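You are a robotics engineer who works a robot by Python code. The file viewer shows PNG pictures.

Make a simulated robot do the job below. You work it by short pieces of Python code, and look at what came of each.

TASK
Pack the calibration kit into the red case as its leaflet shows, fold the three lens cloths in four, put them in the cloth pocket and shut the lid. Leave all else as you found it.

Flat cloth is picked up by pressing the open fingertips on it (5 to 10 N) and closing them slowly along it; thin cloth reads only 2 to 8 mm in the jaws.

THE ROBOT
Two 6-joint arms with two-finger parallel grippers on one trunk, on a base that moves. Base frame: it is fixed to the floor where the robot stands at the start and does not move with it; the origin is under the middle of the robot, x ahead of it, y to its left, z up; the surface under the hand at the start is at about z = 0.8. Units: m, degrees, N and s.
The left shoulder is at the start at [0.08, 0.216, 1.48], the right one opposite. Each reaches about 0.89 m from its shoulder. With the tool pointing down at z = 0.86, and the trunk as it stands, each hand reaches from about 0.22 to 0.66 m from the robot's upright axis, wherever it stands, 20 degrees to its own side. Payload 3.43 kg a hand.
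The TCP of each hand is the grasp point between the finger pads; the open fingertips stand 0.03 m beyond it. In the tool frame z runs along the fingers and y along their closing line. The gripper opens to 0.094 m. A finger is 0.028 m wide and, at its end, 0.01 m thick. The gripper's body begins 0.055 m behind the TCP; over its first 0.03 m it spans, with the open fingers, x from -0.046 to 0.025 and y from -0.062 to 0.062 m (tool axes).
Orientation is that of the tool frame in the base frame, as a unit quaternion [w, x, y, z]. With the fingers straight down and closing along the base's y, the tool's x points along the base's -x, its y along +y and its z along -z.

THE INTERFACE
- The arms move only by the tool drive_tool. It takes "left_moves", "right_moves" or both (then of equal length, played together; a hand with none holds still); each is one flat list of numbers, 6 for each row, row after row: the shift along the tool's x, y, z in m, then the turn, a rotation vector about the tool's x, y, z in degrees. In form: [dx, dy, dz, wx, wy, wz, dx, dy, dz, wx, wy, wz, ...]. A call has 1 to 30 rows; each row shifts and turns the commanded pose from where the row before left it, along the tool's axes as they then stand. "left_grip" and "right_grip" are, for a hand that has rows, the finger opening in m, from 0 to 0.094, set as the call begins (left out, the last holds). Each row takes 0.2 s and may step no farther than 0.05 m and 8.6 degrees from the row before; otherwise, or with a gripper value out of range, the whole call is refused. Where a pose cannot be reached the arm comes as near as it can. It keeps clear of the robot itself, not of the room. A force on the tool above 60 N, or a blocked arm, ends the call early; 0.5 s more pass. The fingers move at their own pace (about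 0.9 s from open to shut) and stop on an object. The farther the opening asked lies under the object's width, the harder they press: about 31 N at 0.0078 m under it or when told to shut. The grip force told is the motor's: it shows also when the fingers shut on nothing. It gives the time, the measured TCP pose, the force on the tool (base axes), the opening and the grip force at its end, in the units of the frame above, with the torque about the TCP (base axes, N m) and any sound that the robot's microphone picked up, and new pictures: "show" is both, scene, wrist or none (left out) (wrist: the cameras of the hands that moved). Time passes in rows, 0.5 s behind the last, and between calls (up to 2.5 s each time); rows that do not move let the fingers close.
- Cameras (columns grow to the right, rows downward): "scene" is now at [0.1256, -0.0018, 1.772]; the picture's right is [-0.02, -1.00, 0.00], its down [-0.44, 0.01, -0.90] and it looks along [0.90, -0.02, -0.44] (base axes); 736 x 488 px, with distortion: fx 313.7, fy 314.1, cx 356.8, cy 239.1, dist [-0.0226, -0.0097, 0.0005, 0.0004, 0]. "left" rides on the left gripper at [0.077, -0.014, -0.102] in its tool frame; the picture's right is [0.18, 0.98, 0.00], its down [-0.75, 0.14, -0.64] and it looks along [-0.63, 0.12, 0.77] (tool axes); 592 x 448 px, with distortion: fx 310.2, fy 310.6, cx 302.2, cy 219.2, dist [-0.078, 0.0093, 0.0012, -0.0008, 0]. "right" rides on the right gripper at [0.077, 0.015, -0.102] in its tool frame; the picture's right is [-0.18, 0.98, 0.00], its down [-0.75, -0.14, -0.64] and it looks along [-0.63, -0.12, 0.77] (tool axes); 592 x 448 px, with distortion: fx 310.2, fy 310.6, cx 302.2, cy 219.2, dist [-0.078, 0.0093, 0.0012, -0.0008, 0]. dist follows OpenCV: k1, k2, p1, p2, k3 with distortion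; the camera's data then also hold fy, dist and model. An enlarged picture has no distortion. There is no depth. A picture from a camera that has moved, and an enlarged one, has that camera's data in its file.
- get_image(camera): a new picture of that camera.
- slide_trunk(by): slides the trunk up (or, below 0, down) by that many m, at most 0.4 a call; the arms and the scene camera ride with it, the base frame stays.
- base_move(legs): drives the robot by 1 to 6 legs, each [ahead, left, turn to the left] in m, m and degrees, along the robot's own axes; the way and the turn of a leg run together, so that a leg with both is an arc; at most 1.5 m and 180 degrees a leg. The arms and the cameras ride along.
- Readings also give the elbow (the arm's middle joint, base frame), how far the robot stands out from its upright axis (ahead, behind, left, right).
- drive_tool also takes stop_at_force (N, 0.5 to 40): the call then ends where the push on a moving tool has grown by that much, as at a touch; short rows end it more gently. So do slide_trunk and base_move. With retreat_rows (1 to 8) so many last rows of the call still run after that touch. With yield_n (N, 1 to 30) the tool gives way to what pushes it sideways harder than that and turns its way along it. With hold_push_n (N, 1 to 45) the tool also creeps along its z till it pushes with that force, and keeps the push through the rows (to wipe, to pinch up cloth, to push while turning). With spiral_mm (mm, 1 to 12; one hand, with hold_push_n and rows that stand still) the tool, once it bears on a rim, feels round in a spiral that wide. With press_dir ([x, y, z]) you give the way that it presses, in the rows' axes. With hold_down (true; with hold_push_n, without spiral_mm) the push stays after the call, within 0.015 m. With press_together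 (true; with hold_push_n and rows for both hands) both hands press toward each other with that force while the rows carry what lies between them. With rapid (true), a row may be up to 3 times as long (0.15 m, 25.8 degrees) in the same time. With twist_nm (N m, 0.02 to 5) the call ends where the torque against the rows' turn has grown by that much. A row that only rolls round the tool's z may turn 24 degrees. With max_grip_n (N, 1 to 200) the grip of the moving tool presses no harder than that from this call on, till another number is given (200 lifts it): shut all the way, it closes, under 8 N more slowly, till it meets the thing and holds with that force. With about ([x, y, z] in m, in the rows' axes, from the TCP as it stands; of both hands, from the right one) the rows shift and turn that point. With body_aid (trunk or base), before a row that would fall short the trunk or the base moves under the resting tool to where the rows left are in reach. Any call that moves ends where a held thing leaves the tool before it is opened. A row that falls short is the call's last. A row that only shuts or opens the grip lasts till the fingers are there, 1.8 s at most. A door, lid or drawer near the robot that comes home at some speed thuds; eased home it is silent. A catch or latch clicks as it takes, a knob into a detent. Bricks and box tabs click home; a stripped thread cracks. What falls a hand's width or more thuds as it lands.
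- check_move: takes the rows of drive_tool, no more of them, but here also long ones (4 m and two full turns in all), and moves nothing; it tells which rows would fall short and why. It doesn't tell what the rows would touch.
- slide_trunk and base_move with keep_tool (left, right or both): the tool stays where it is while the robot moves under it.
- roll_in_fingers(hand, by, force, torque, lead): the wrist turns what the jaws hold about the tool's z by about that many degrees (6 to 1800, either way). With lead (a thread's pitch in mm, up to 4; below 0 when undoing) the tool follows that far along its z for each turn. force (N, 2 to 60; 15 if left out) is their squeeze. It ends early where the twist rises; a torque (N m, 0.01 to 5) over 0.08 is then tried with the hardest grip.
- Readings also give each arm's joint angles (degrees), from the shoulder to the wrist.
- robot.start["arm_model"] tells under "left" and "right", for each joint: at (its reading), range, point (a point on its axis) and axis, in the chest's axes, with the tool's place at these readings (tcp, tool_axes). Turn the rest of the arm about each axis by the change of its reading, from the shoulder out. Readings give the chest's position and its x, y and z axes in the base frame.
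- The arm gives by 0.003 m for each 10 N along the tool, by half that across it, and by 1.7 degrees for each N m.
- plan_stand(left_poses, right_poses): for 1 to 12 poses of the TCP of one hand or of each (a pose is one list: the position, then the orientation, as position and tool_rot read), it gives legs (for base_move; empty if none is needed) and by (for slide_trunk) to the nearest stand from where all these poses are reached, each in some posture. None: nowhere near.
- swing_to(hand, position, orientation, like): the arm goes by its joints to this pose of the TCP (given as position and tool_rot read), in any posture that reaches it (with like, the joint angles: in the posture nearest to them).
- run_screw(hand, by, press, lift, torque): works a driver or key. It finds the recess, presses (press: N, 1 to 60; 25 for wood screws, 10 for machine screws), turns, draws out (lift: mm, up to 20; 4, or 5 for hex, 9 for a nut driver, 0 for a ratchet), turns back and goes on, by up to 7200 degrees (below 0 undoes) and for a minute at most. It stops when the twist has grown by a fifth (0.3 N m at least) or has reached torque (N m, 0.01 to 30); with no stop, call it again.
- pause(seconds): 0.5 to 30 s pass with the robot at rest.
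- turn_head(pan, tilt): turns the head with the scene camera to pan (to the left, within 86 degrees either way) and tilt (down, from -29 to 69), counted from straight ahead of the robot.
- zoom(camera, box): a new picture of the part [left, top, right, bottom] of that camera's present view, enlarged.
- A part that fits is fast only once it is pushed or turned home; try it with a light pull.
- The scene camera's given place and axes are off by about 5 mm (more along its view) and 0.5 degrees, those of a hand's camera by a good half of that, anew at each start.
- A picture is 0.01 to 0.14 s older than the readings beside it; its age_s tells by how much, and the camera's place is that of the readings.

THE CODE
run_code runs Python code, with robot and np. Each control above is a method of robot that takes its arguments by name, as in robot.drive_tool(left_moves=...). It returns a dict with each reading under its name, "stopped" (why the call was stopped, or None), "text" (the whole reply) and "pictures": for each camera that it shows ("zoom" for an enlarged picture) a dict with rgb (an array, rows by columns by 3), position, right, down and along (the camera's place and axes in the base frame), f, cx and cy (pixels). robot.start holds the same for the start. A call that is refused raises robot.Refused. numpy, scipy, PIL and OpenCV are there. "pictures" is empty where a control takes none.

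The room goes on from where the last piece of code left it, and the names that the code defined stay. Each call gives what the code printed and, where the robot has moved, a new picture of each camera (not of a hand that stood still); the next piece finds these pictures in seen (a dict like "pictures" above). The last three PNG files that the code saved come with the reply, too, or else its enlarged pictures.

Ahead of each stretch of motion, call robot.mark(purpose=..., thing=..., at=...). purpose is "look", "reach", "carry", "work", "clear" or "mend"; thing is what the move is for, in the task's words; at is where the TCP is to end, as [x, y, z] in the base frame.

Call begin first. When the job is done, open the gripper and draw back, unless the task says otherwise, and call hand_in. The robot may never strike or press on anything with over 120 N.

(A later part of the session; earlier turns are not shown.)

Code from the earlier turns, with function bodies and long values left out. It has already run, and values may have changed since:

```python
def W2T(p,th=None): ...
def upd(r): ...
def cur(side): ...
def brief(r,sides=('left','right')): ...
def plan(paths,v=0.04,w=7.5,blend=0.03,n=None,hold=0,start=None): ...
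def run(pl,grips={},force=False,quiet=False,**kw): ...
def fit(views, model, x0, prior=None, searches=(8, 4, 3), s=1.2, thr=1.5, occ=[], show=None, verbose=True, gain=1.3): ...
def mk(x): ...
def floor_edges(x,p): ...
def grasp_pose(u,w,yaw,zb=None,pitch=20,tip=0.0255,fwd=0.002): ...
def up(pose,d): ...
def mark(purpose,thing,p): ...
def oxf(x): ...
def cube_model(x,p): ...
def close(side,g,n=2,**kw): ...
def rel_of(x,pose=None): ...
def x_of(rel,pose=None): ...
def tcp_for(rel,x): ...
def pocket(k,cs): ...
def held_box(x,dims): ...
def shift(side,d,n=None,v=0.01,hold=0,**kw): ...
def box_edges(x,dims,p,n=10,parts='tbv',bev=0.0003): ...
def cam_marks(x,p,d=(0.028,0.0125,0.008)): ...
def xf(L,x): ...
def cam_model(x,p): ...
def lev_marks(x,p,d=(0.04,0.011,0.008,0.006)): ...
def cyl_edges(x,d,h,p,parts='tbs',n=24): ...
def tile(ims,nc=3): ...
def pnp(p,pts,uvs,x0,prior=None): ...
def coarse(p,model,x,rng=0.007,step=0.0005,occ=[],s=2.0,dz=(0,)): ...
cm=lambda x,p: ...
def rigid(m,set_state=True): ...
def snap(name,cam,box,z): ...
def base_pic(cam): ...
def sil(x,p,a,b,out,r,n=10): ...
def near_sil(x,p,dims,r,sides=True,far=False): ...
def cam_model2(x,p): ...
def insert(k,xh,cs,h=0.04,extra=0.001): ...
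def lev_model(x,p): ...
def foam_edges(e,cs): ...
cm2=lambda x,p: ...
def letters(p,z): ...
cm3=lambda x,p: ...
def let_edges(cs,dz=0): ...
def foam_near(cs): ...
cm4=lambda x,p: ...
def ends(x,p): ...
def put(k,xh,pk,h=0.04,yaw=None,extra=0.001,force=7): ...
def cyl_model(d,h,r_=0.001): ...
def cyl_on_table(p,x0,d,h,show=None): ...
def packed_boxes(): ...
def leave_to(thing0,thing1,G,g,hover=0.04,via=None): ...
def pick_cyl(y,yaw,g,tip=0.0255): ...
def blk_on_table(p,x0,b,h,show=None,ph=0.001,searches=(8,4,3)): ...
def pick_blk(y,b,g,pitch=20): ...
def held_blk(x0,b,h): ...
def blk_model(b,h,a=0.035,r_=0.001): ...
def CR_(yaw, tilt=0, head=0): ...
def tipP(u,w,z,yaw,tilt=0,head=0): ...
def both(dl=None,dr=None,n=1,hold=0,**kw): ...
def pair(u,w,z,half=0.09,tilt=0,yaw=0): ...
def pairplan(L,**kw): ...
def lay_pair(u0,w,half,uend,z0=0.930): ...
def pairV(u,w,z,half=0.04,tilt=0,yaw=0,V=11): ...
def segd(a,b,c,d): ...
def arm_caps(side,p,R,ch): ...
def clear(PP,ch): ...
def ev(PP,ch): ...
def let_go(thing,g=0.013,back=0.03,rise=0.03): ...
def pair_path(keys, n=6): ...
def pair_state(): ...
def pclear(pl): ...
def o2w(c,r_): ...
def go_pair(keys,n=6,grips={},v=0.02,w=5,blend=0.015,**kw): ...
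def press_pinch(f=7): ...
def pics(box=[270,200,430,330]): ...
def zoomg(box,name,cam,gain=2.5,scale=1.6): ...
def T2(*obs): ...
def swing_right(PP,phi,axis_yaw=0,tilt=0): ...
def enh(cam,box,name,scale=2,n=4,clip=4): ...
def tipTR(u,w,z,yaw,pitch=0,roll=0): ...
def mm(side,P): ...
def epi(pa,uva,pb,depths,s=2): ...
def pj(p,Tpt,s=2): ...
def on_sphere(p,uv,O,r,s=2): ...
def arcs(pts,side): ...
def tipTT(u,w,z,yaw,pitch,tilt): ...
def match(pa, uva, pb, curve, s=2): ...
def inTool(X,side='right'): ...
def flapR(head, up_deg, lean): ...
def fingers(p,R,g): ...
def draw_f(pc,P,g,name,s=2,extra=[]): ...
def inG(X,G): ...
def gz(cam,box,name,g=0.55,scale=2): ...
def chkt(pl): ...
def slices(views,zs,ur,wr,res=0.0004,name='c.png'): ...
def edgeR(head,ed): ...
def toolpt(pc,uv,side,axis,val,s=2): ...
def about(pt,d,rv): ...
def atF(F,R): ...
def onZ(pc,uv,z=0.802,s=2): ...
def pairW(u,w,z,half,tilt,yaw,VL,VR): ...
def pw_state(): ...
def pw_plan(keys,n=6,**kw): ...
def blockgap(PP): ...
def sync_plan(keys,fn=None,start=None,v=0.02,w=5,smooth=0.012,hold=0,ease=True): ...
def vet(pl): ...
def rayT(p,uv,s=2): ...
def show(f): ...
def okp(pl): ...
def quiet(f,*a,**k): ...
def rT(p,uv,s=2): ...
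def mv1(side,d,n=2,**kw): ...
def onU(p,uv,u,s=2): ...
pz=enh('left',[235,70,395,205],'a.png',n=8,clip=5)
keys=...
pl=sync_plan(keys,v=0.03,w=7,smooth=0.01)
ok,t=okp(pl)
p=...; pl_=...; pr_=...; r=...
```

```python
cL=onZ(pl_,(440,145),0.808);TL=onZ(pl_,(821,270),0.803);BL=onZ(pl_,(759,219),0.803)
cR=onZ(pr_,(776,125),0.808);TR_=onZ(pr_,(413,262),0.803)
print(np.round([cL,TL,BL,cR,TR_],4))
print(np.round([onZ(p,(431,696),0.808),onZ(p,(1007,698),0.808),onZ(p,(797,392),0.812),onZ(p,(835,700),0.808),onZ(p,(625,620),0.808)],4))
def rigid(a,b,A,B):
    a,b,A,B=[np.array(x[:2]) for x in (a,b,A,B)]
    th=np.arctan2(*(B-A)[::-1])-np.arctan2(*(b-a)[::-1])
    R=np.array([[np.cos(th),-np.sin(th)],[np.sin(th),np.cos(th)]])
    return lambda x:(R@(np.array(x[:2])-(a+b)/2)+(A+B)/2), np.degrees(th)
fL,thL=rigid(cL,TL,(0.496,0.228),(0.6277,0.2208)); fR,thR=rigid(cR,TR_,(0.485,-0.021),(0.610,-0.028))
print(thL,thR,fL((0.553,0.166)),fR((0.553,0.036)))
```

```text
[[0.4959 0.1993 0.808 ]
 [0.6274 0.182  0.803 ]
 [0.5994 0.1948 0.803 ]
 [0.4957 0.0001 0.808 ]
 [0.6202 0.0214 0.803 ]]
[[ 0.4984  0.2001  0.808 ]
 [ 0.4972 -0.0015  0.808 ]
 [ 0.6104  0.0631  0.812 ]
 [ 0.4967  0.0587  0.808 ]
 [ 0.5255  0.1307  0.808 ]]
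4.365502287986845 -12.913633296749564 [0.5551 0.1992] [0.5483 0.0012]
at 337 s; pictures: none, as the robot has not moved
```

```python
sL=(0.548,0.168); sR=(0.553,0.034)
mark('mend','purple lens cloth',tipP(*fR(sR),0.8025,87)[0])
pl=plan({'left':[tipP(*sL,0.815,-92),tipP(*sL,0.8035,-92)],'right':[tipP(*sR,0.815,100),tipP(*sR,0.8035,100)]},v=0.014,w=4,blend=0.005)
print(okp(pl), min(blockgap(x) for x in zip(pl['left'],pl['right'])))
r=run(pl,grips={'left':0.056,'right':0.056},quiet=True)
r=both([0,0,0],[0,0,0],n=3,hold_push_n=4)
brief(r)
eL=fL(sL)+[0,0.0015]; eR=fR(sR)-[0,0.0015]
zl=W2T(cur('left')[0])[2]-0.03; zr=W2T(cur('right')[0])[2]-0.03
pl=plan({'left':[tipP(*eL,zl,-92+thL)],'right':[tipP(*eR,zr,100+thR)]},n=7)
r=run(pl,hold_push_n=4)
p=gz('scene',[330,225,480,345],'a.png',0.6)
pl_=gz('left',[0,0,592,448],'b.png',0.7)
pr_=gz('right',[0,0,592,448],'c.png',0.7)
```

```text
(True, 'every row is in reach') 0.03658732584762216
left 6 rows; min margin 19.3 at 0 [-42.   9.   0.  87.  -0. -96. -48.] max stretch 0.577 end [-42.   9.   0.  77.  -0. -86. -50.]
right 6 rows; min margin 17.2 at 0 [ -5.  -8.   0. 105.   0. -98. -87.] max stretch 0.512 end [ -4.  -8.   0.  96.  -0. -88. -96.]
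t 339.9 stopped: None
left T [0.548  0.168  0.8326] yaw -91.7 pitch 0.3 roll 0.0 F [1.4, -0.1, 3.3] Tq [0.12, 0.31, -0.1] w 0.0554 gf 0.0 q [-42.3, 8.6, 0.0, 77.4, 0.2, -85.8, -49.4]
right T [0.5532 0.0339 0.833 ] yaw 99.9 pitch -0.1 roll -0.3 F [1.0, -0.7, 2.5] Tq [0.02, 0.19, 0.03] w 0.0561 gf 0.0 q [-4.5, -7.7, 0.0, 95.8, -0.1, -87.8, -95.3]
base [0.2221, 0.1743, -14.9] chest [0.2205, 0.1754, 1.4495] out [0.44, 0.38, 0.35, 0.35]
  > left joints allow a turn about the tool's z of: [120.0, -220.0]
  > right joints allow a turn about the tool's z of: [260.0, -70.0]
left 7 rows; min margin 28.2 at 6 [-38.   5.   0.  82.   0. -87. -49.] max stretch 0.577 end [-38.   5.   0.  82.   0. -87. -49.]
right 7 rows; min margin 26.9 at 6 [  2.  -8.   0.  96.   0. -88. -89.] max stretch 0.512 end [  2.  -8.   0.  96.   0. -88. -89.]
t 341.7 stopped: None
left T [0.5502 0.2007 0.8325] yaw -88.2 pitch 0.3 roll 0.2 F [0.3, -3.3, 5.0] Tq [0.15, 0.27, -0.02] w 0.0554 gf 0.0 q [-38.5, 5.3, 0.0, 81.5, 0.2, -86.5, -49.7]
right T [ 0.5482 -0.0009  0.8327] yaw 87.2 pitch 0.5 roll -0.1 F [2.2, 1.5, 5.2] Tq [0.02, 0.17, 0.1] w 0.0561 gf 0.1 q [2.5, -8.4, 0.0, 96.4, 0.5, -88.0, -89.7]
base [0.2221, 0.1743, -14.9] chest [0.22, 0.1756, 1.4495] out [0.44, 0.38, 0.35, 0.35]
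  > left joints allow a turn about the tool's z of: [120.0, -220.0]
  > right joints allow a turn about the tool's z of: [260.0, -80.0]
Traceback (most recent call last):
  File "code216", line 14, in <module>
    pl_=gz('left',[0,0,592,448],'b.png',0.7)
  File "code114", line 7, in gz
    if cam!='scene': p['tcp']=cur(cam);rigid(p)
                                       ~~~~~^^^
TypeError: rigid() missing 3 required positional arguments: 'b', 'A', and 'B'
at 342 s; pictures: scene, right, left, a.png, b.png
```

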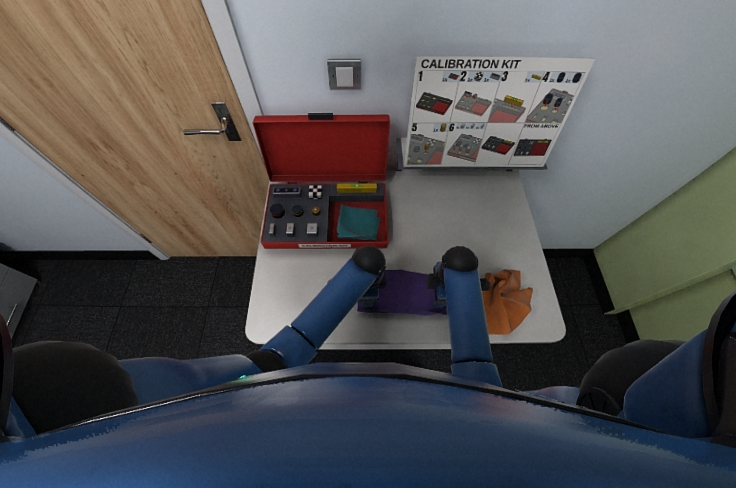

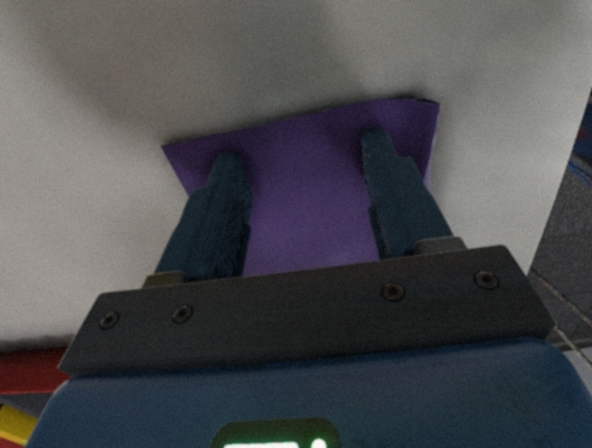

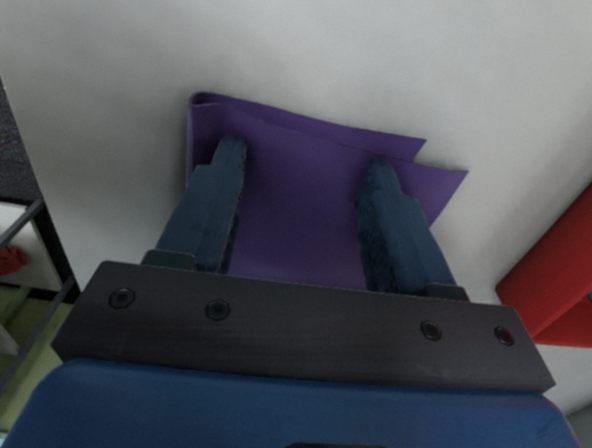

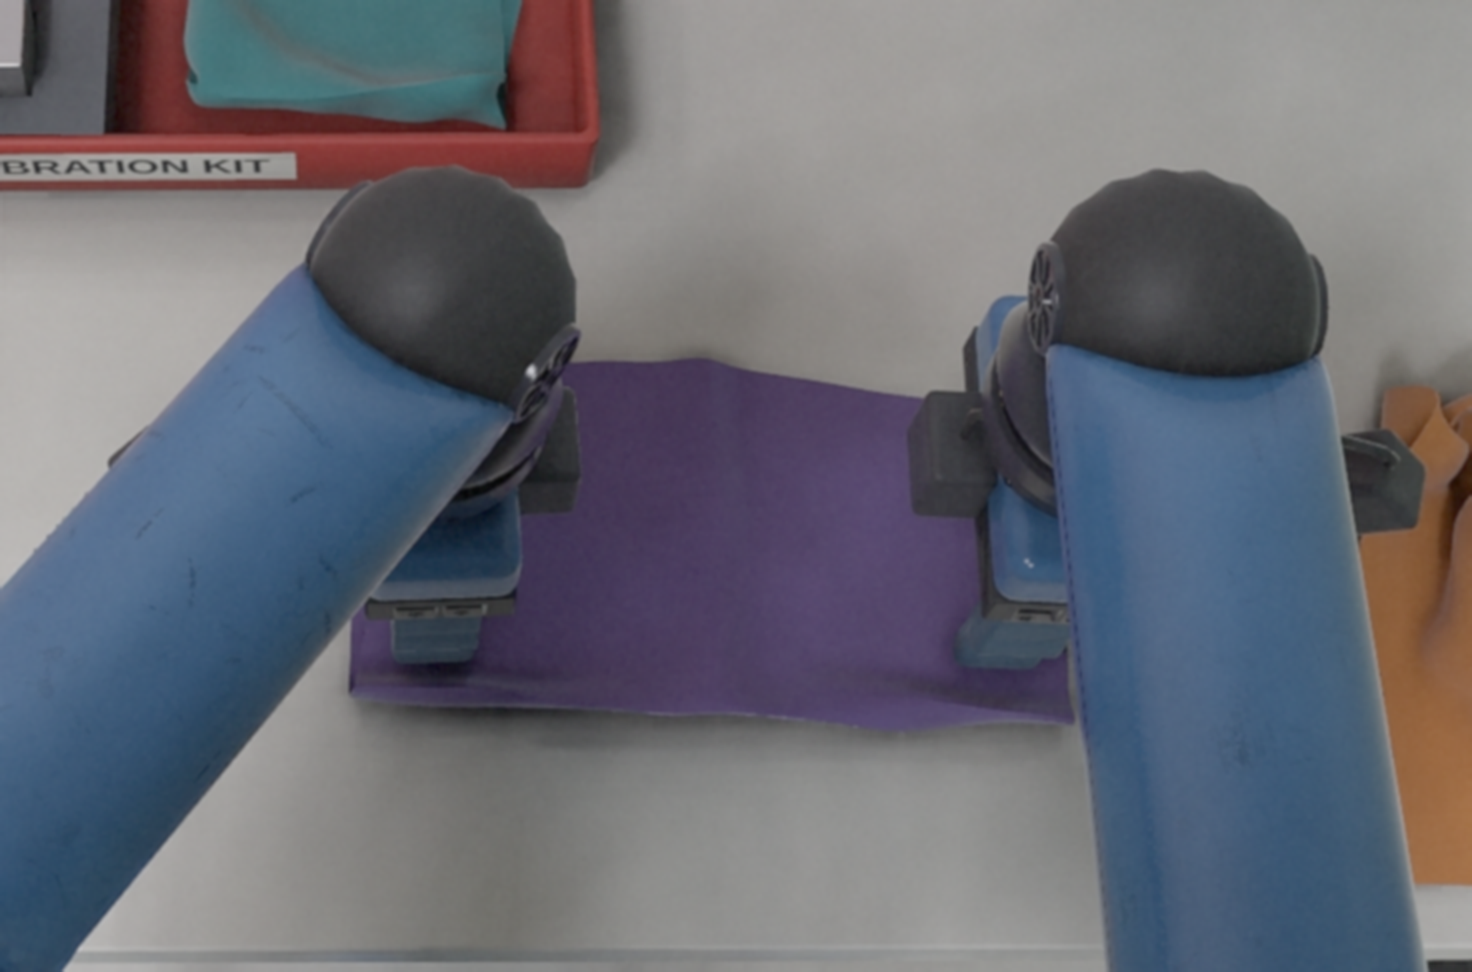

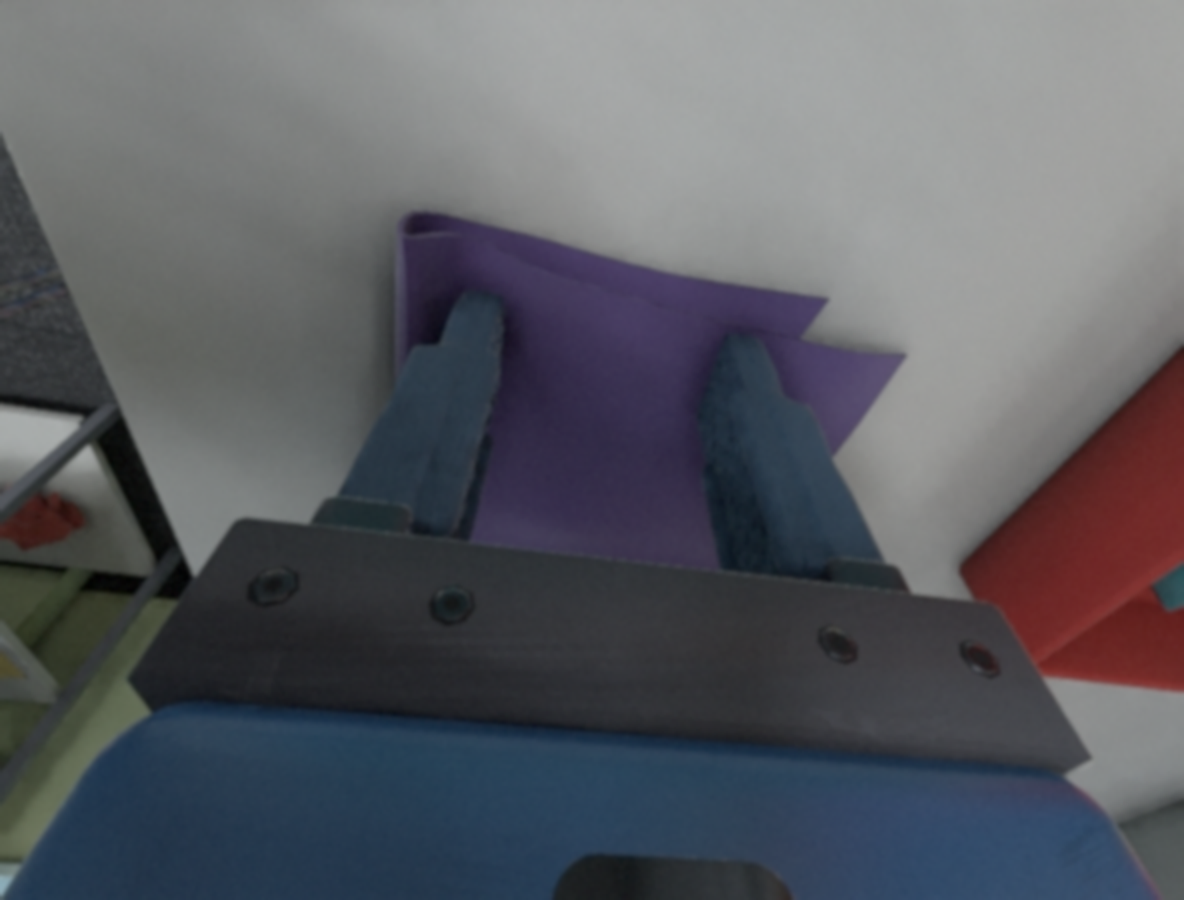

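```python
import linecache,re
import ast
def src(name,prt=True):
    out=None
    for k in sorted([k for k in linecache.cache if k.startswith('code')],key=lambda s:int(s[4:])):
        s=''.join(linecache.cache[k][2])
        try: t=ast.parse(s)
        except: continue
        for n in t.body:
            if isinstance(n,ast.FunctionDef) and n.name==name and not (name=='rigid' and len(n.args.args)==4): out=ast.get_source_segment(s,n)
    if prt: print(out)
    return out
exec(src('rigid'))
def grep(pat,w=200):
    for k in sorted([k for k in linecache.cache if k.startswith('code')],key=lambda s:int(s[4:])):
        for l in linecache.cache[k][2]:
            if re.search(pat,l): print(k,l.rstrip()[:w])
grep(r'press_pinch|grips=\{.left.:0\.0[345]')
pl_=gz('left',[0,0,592,448],'b.png',0.7)
pr_=gz('right',[0,0,592,448],'c.png',0.7)
```

```text
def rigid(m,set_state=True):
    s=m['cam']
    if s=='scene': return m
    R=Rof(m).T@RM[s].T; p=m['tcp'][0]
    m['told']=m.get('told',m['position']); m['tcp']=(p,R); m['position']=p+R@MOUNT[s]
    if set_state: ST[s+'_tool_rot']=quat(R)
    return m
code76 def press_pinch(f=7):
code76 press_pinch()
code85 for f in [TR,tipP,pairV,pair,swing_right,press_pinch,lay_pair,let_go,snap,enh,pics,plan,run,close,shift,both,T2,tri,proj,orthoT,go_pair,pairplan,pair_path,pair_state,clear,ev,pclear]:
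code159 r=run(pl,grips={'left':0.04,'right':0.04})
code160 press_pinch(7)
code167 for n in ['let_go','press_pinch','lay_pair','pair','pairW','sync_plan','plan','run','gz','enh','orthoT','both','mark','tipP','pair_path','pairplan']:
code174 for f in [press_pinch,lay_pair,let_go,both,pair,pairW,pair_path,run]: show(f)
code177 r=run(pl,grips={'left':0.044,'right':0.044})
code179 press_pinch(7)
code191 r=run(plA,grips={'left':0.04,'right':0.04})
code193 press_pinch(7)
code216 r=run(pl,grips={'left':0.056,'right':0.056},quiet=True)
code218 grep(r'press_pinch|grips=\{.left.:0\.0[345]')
at 342 s; pictures: b.png, c.png
```

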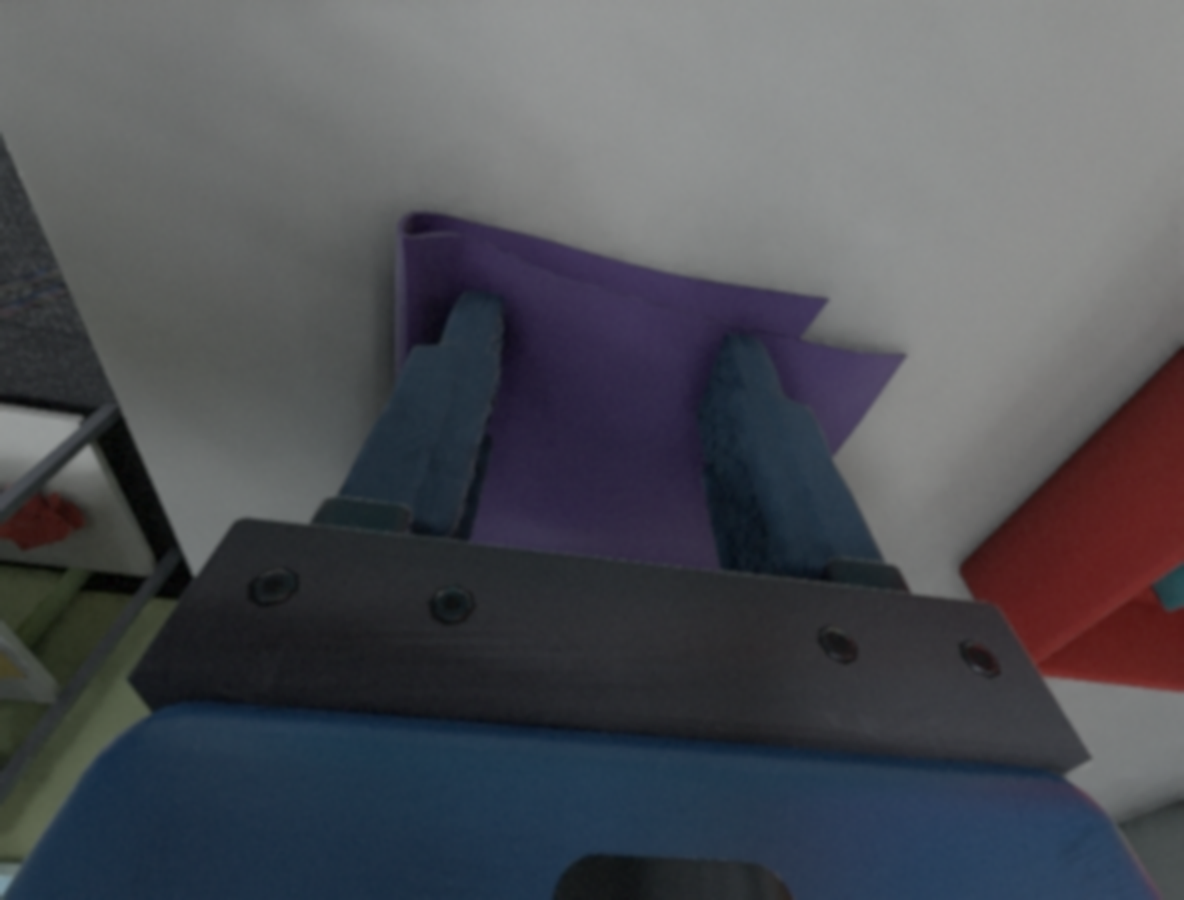

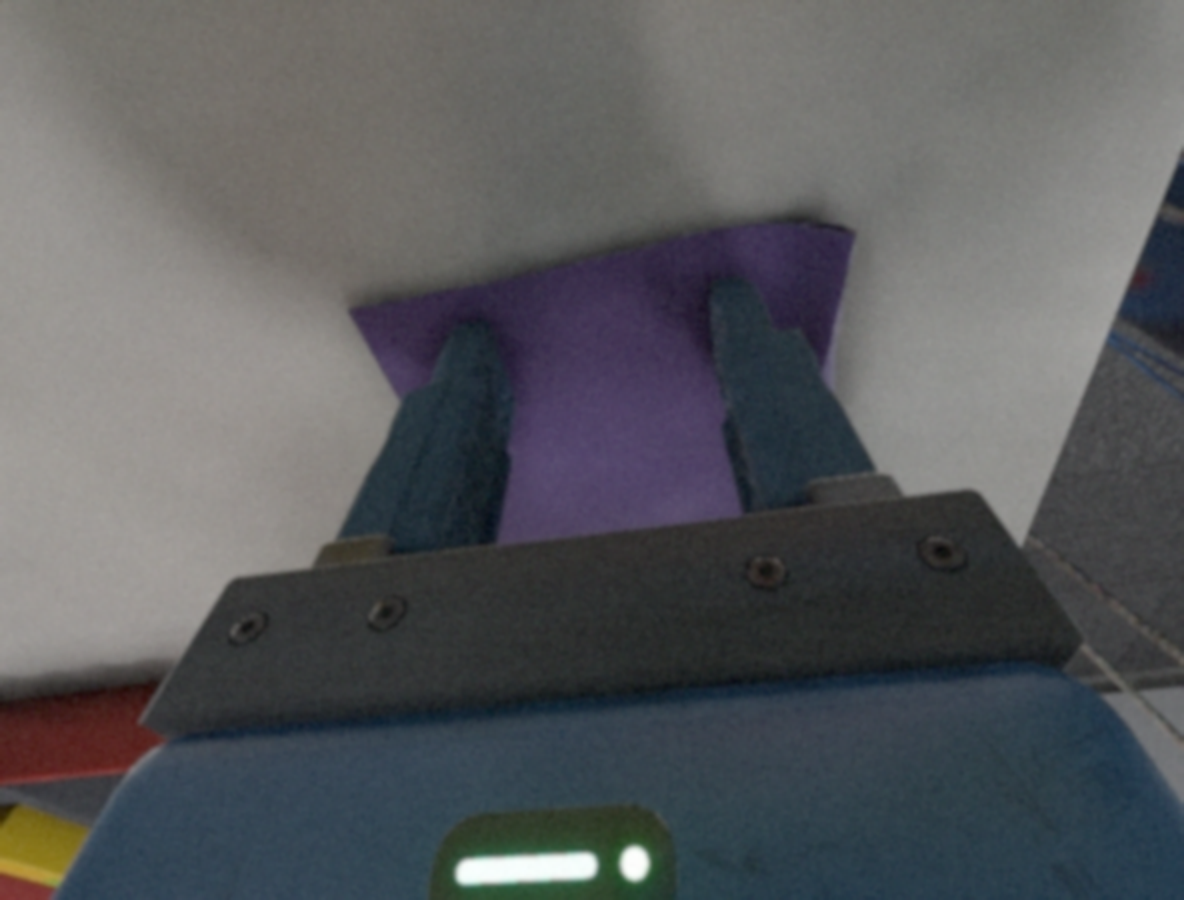

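```python
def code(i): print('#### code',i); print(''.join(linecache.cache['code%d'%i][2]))
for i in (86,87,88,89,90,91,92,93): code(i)
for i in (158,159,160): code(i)
```

```text
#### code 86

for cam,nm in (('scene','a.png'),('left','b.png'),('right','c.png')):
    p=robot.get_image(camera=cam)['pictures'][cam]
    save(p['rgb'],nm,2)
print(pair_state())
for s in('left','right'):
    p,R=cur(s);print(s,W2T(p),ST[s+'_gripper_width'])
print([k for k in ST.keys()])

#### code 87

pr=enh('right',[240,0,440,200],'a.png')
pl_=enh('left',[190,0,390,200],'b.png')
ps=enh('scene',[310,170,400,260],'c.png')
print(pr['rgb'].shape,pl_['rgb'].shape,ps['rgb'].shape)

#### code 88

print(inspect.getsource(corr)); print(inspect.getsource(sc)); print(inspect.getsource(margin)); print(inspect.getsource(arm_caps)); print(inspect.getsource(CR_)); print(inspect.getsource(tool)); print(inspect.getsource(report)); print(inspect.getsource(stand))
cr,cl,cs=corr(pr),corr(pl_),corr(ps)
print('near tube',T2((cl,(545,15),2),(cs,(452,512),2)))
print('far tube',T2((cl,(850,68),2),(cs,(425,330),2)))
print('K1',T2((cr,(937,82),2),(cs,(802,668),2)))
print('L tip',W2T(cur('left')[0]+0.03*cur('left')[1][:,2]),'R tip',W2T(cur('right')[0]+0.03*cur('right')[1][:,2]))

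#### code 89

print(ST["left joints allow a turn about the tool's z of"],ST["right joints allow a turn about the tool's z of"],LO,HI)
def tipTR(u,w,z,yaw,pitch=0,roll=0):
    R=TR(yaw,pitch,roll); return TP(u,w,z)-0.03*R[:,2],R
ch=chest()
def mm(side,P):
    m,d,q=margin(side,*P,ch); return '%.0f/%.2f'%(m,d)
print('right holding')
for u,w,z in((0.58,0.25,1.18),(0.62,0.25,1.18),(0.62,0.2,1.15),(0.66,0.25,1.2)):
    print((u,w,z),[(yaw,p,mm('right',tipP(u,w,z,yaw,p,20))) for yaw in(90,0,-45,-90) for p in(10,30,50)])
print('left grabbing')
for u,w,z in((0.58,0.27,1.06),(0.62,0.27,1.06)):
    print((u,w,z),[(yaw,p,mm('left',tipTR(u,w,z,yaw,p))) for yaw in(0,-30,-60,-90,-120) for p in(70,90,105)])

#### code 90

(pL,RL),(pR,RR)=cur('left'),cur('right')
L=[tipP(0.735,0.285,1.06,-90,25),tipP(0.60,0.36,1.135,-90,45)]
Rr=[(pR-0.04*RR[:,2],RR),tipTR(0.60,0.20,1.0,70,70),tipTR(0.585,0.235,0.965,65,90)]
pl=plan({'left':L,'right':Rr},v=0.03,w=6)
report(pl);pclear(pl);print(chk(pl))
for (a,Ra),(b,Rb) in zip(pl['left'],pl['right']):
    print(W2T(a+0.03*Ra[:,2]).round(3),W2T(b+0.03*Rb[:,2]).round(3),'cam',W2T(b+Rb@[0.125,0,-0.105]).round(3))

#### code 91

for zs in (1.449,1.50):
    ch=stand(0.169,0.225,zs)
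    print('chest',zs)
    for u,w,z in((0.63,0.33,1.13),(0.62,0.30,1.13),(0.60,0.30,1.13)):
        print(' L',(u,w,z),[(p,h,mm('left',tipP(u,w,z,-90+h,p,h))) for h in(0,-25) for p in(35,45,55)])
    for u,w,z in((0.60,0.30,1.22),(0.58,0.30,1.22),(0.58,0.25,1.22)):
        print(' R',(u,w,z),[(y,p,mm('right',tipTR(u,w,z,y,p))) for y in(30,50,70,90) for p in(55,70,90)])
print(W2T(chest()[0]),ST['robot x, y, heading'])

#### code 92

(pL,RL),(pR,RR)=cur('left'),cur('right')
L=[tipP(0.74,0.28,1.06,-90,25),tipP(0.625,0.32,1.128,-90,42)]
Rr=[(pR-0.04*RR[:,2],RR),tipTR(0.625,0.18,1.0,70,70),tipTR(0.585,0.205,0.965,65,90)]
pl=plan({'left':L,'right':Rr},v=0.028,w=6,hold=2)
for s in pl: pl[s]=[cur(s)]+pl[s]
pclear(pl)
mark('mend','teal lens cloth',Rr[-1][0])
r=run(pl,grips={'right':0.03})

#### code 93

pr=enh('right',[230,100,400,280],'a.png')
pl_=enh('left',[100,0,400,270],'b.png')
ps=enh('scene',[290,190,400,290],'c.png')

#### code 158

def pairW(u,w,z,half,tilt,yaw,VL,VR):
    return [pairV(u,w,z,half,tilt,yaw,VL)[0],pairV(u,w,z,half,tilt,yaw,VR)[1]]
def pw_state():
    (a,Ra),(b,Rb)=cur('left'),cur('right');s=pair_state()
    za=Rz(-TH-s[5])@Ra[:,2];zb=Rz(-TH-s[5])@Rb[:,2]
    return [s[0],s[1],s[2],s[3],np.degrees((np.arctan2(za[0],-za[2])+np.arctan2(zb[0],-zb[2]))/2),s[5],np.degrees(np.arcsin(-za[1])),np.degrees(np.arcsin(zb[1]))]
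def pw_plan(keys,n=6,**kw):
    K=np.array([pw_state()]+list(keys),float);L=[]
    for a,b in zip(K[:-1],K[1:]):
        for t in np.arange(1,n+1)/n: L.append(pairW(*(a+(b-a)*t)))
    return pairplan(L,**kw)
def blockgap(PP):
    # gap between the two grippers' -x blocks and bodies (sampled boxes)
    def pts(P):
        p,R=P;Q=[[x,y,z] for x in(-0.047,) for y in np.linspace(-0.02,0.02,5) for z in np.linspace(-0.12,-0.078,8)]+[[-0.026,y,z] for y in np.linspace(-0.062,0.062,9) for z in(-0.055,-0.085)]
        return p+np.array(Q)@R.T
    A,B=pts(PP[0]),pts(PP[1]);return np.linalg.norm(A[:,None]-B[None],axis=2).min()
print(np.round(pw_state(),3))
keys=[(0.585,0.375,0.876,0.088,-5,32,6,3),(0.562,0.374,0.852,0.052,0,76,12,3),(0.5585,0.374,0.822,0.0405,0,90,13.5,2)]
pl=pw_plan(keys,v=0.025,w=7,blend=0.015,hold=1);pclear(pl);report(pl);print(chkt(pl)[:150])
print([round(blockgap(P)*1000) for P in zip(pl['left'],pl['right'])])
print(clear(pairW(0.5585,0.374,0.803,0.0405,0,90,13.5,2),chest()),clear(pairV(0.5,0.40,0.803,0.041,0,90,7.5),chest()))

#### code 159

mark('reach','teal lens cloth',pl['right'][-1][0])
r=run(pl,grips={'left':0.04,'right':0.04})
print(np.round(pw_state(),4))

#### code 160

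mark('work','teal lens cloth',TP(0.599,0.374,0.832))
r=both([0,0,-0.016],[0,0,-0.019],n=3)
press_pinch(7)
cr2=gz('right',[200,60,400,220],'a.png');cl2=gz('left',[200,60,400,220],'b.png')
at 342 s; pictures: none, as the robot has not moved
```

```python
r=both([0,-0.009,0],[0,0.009,0],n=4,hold_push_n=4)
brief(r)
p=gz('scene',[355,245,455,325],'a.png',0.55)
pl_=gz('left',[0,0,592,448],'b.png',0.7)
pr_=gz('right',[0,0,592,448],'c.png',0.7)
```

```text
t 342.9 stopped: None
left T [0.55   0.1936 0.8326] yaw -88.2 pitch 0.1 roll 0.1 F [1.4, 1.4, 2.5] Tq [0.0, 0.21, -0.02] w 0.0554 gf 0.1 q [-39.4, 6.1, 0.0, 80.6, 0.0, -86.5, -48.8]
right T [0.548  0.0067 0.8327] yaw 87.1 pitch 0.2 roll 0.0 F [-0.2, -2.8, 4.1] Tq [0.11, -0.05, 0.0] w 0.0561 gf 0.0 q [0.8, -8.4, 0.0, 96.4, 0.2, -88.0, -87.9]
base [0.2221, 0.1743, -14.9] chest [0.2201, 0.1754, 1.4495] out [0.44, 0.38, 0.35, 0.35]
  > left joints allow a turn about the tool's z of: [120.0, -220.0]
  > right joints allow a turn about the tool's z of: [260.0, -80.0]
at 343 s; pictures: scene, right, left, a.png, b.png, c.png
```

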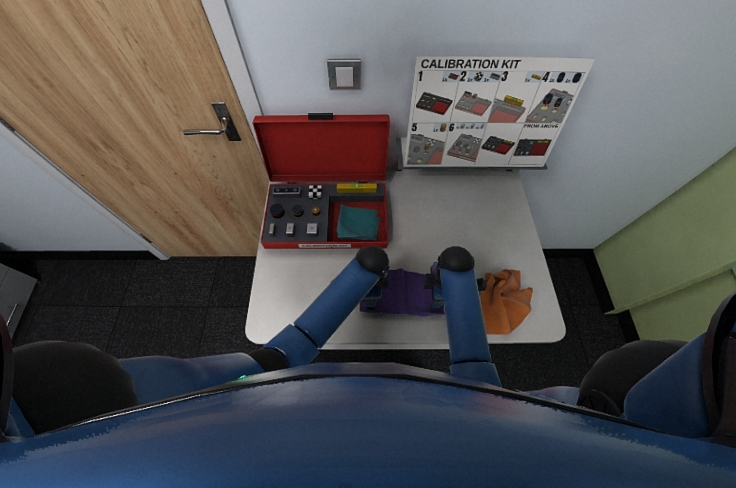

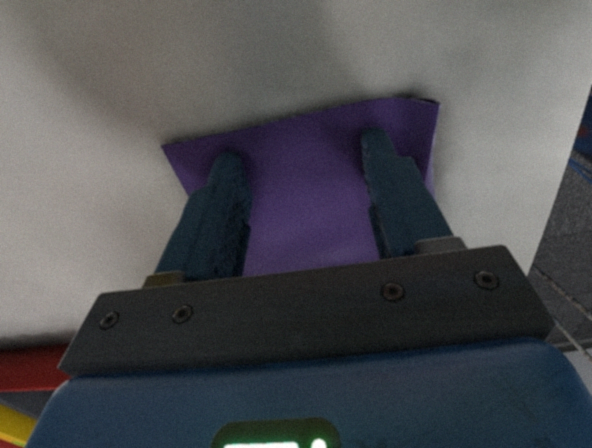

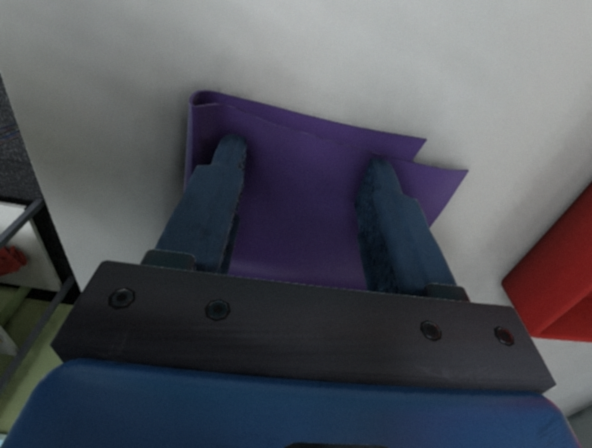

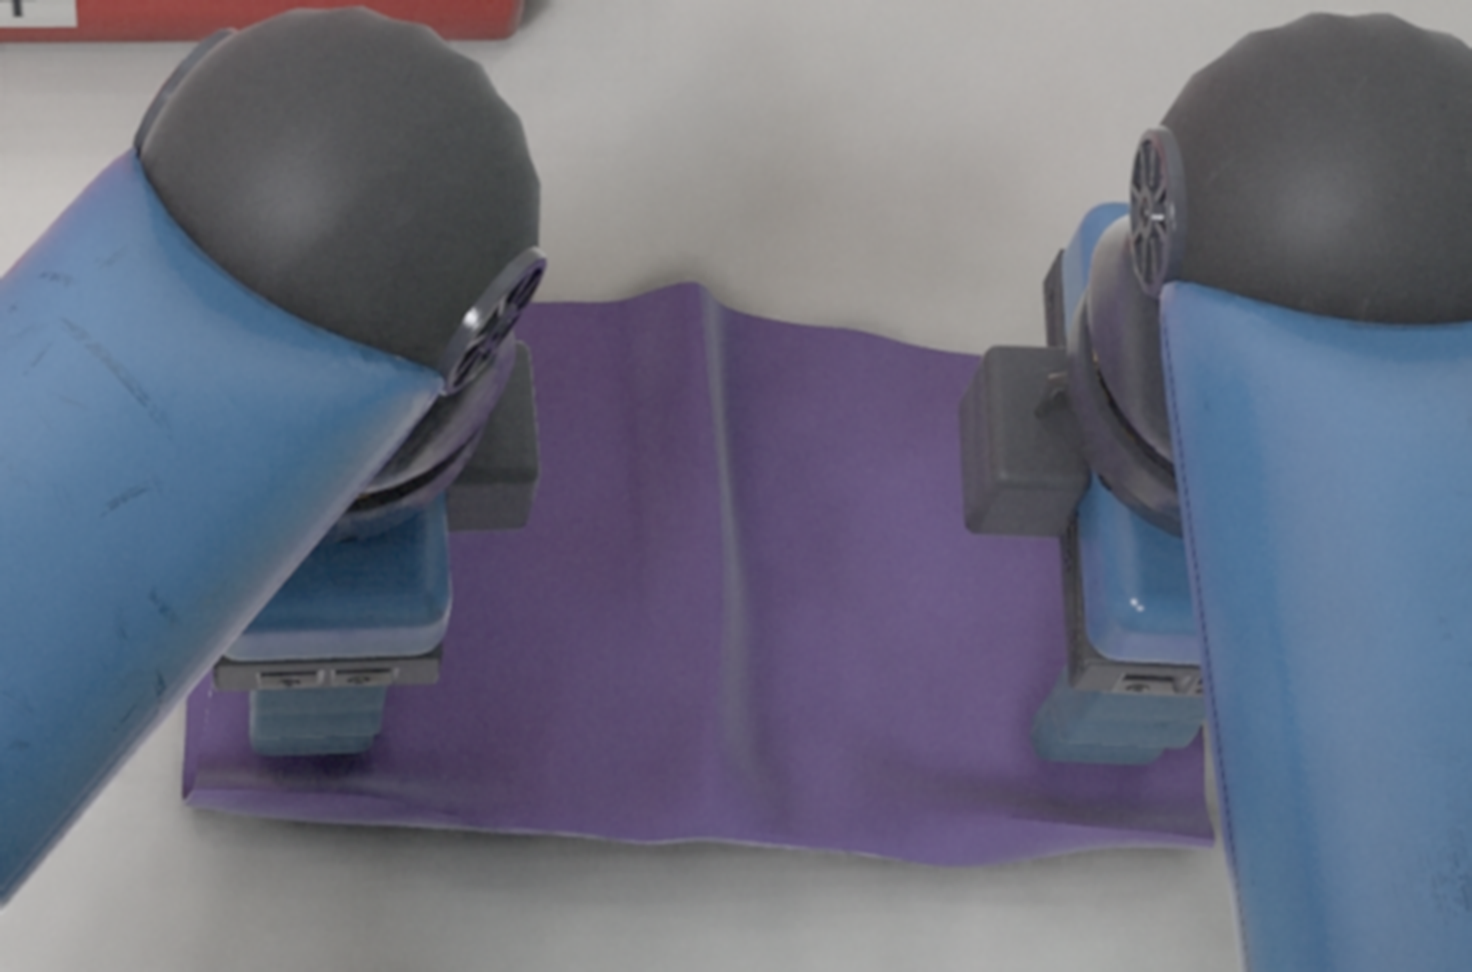

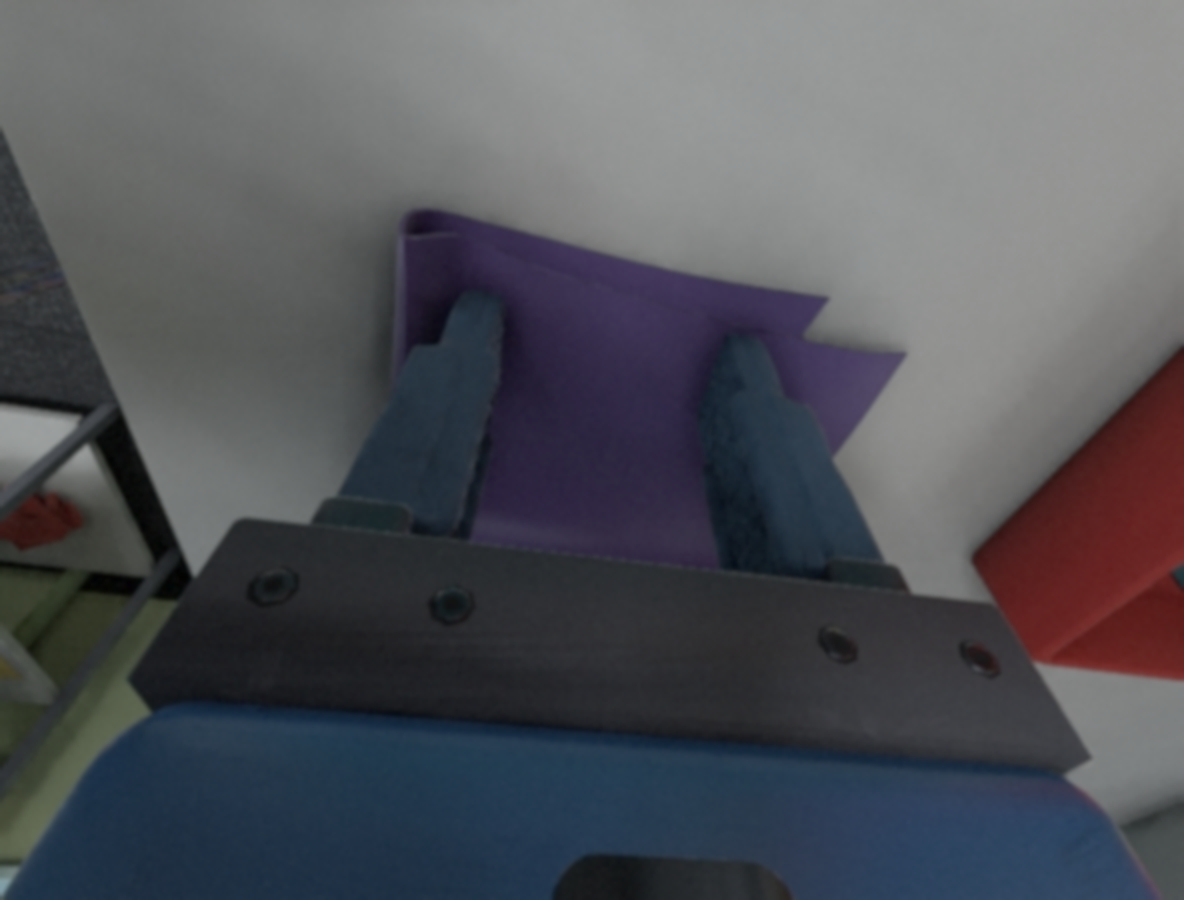

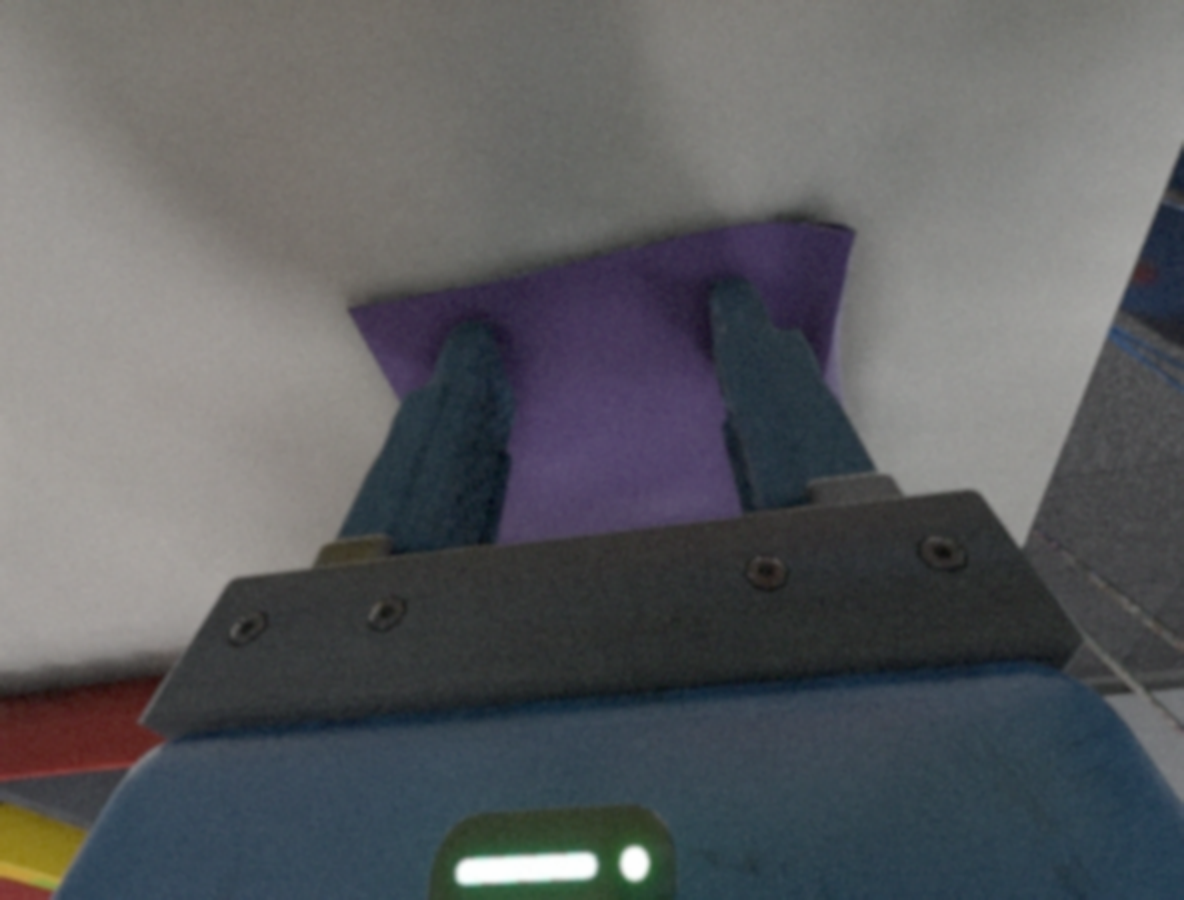

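```python
print([np.round(onZ(p,uv,0.82),4) for uv in [(695,283),(712,450),(722,600),(728,760)]])
print(np.round([onZ(pl_,(908,352),0.803),onZ(pl_,(829,297),0.803),onZ(pl_,(400,222),0.808),onZ(pr_,(347,309),0.803),onZ(pr_,(855,231),0.808)],4))
uc,wc,yc=0.552,0.1005,-89
keys=[(0.549,0.100,0.83,0.093,0,0,0,0),(0.55,0.10,0.858,0.082,0,-18,0.5,3),(0.551,0.1,0.860,0.058,0,-66,1.5,11),(uc,wc,0.845,0.043,0,-87,2,13.5),(uc,wc,0.826,0.0405,0,yc,2,13.5)]
plA=sync_plan(keys,v=0.03,w=7,smooth=0.01)
pclear(plA); print(okp(plA), min(blockgap(x) for x in zip(plA['left'],plA['right'])), len(plA['left']))
print([np.round(W2T(a+0.03*R[:,2]),3) for a,R in plA['left'][:4]])
```

```text
[array([0.6235, 0.0961, 0.82  ]), array([0.5802, 0.0949, 0.82  ]), array([0.5429, 0.0951, 0.82  ]), array([0.5046, 0.0964, 0.82  ])]
[[ 0.6282  0.2135  0.803 ]
 [ 0.5999  0.2236  0.803 ]
 [ 0.4963  0.2218  0.808 ]
 [ 0.611  -0.0205  0.803 ]
 [ 0.4853 -0.0134  0.808 ]]
arm clearance 0.018 fo-wr row 15
(True, 'every row is in reach') 0.017522850531774384 16
[array([0.55 , 0.193, 0.816]), array([0.555, 0.191, 0.835]), array([0.565, 0.186, 0.845]), array([0.573, 0.18 , 0.855])]
at 343 s; pictures: scene
```

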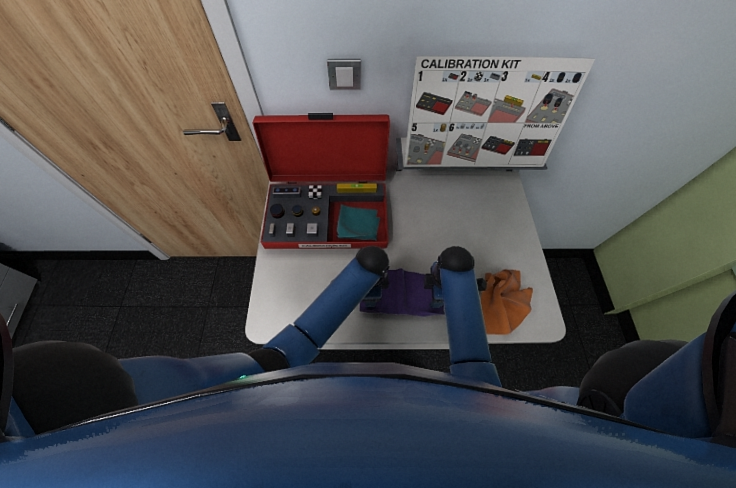

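```python
uc,wc,yc=0.552,0.0985,-90
keys=[(0.549,0.100,0.83,0.093,0,0,0,0),(0.55,0.10,0.858,0.082,0,-18,0.5,3),(0.551,0.099,0.860,0.058,0,-66,1.5,11),(uc,wc,0.845,0.043,0,-87,2,13.5),(uc,wc,0.826,0.0405,0,yc,2,13.5)]
plA=sync_plan(keys,v=0.03,w=7,smooth=0.01)
for s in plA:
    p0,R0=cur(s); plA[s]=[(p0+[0,0,0.008],R0)]+plA[s][:]
mark('reach','purple lens cloth',pairW(*keys[-1])[1][0])
r=run({s:plA[s][:3] for s in plA},quiet=True)
r=run({s:plA[s][3:] for s in plA},grips={'left':0.042,'right':0.042})
print(np.round(pw_state(),4))
pl_=gz('left',[0,0,592,448],'b.png',0.7)
pr_=gz('right',[0,0,592,448],'c.png',0.7)
```

```text
left 3 rows; min margin 22.6 at 2 [-39.   6.   0.  86.   0. -92. -54.] max stretch 0.562 end [-39.   6.   0.  86.   0. -92. -54.]
right 3 rows; min margin 21.3 at 2 [  1. -10.   0. 103.   1. -94. -87.] max stretch 0.503 end [  1. -10.   0. 103.   1. -94. -87.]
left 14 rows; min margin 20.0 at 2 [-39.  11.   0.  84.   1. -95. -74.] max stretch 0.627 end [ -44.   24.    0.   60.    1.  -85. -136.]
right 14 rows; min margin 18.8 at 1 [  0. -13.   0. 110.   3. -96. -73.] max stretch 0.466 end [-23. -20.   0. 109.  -5. -77.  24.]
t 347.4 stopped: None
left T [0.5936 0.0982 0.8555] yaw -179.7 pitch 2.2 roll 0.0 F [0.5, 0.4, 0.1] Tq [-0.04, 0.18, -0.05] w 0.0416 gf 0.1 q [-44.2, 23.9, 0.0, 59.6, 1.6, -85.1, -135.7]
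right T [0.5049 0.098  0.8545] yaw -0.3 pitch 13.5 roll -0.2 F [1.0, -0.2, 0.3] Tq [0.11, 0.24, 0.08] w 0.0427 gf 0.1 q [-23.1, -20.2, 0.0, 109.2, -5.7, -76.7, 24.0]
base [0.2221, 0.1743, -14.9] chest [0.2207, 0.175, 1.4494] out [0.53, 0.38, 0.35, 0.35]
  > left joints allow a turn about the tool's z of: [30.0, -300.0]
  > right joints allow a turn about the tool's z of: [140.0, -170.0]
[  0.5522   0.098    0.8254   0.0403   0.1747 -89.8142   2.1884  13.4565]
at 347 s; pictures: scene, right, left, b.png, c.png
```

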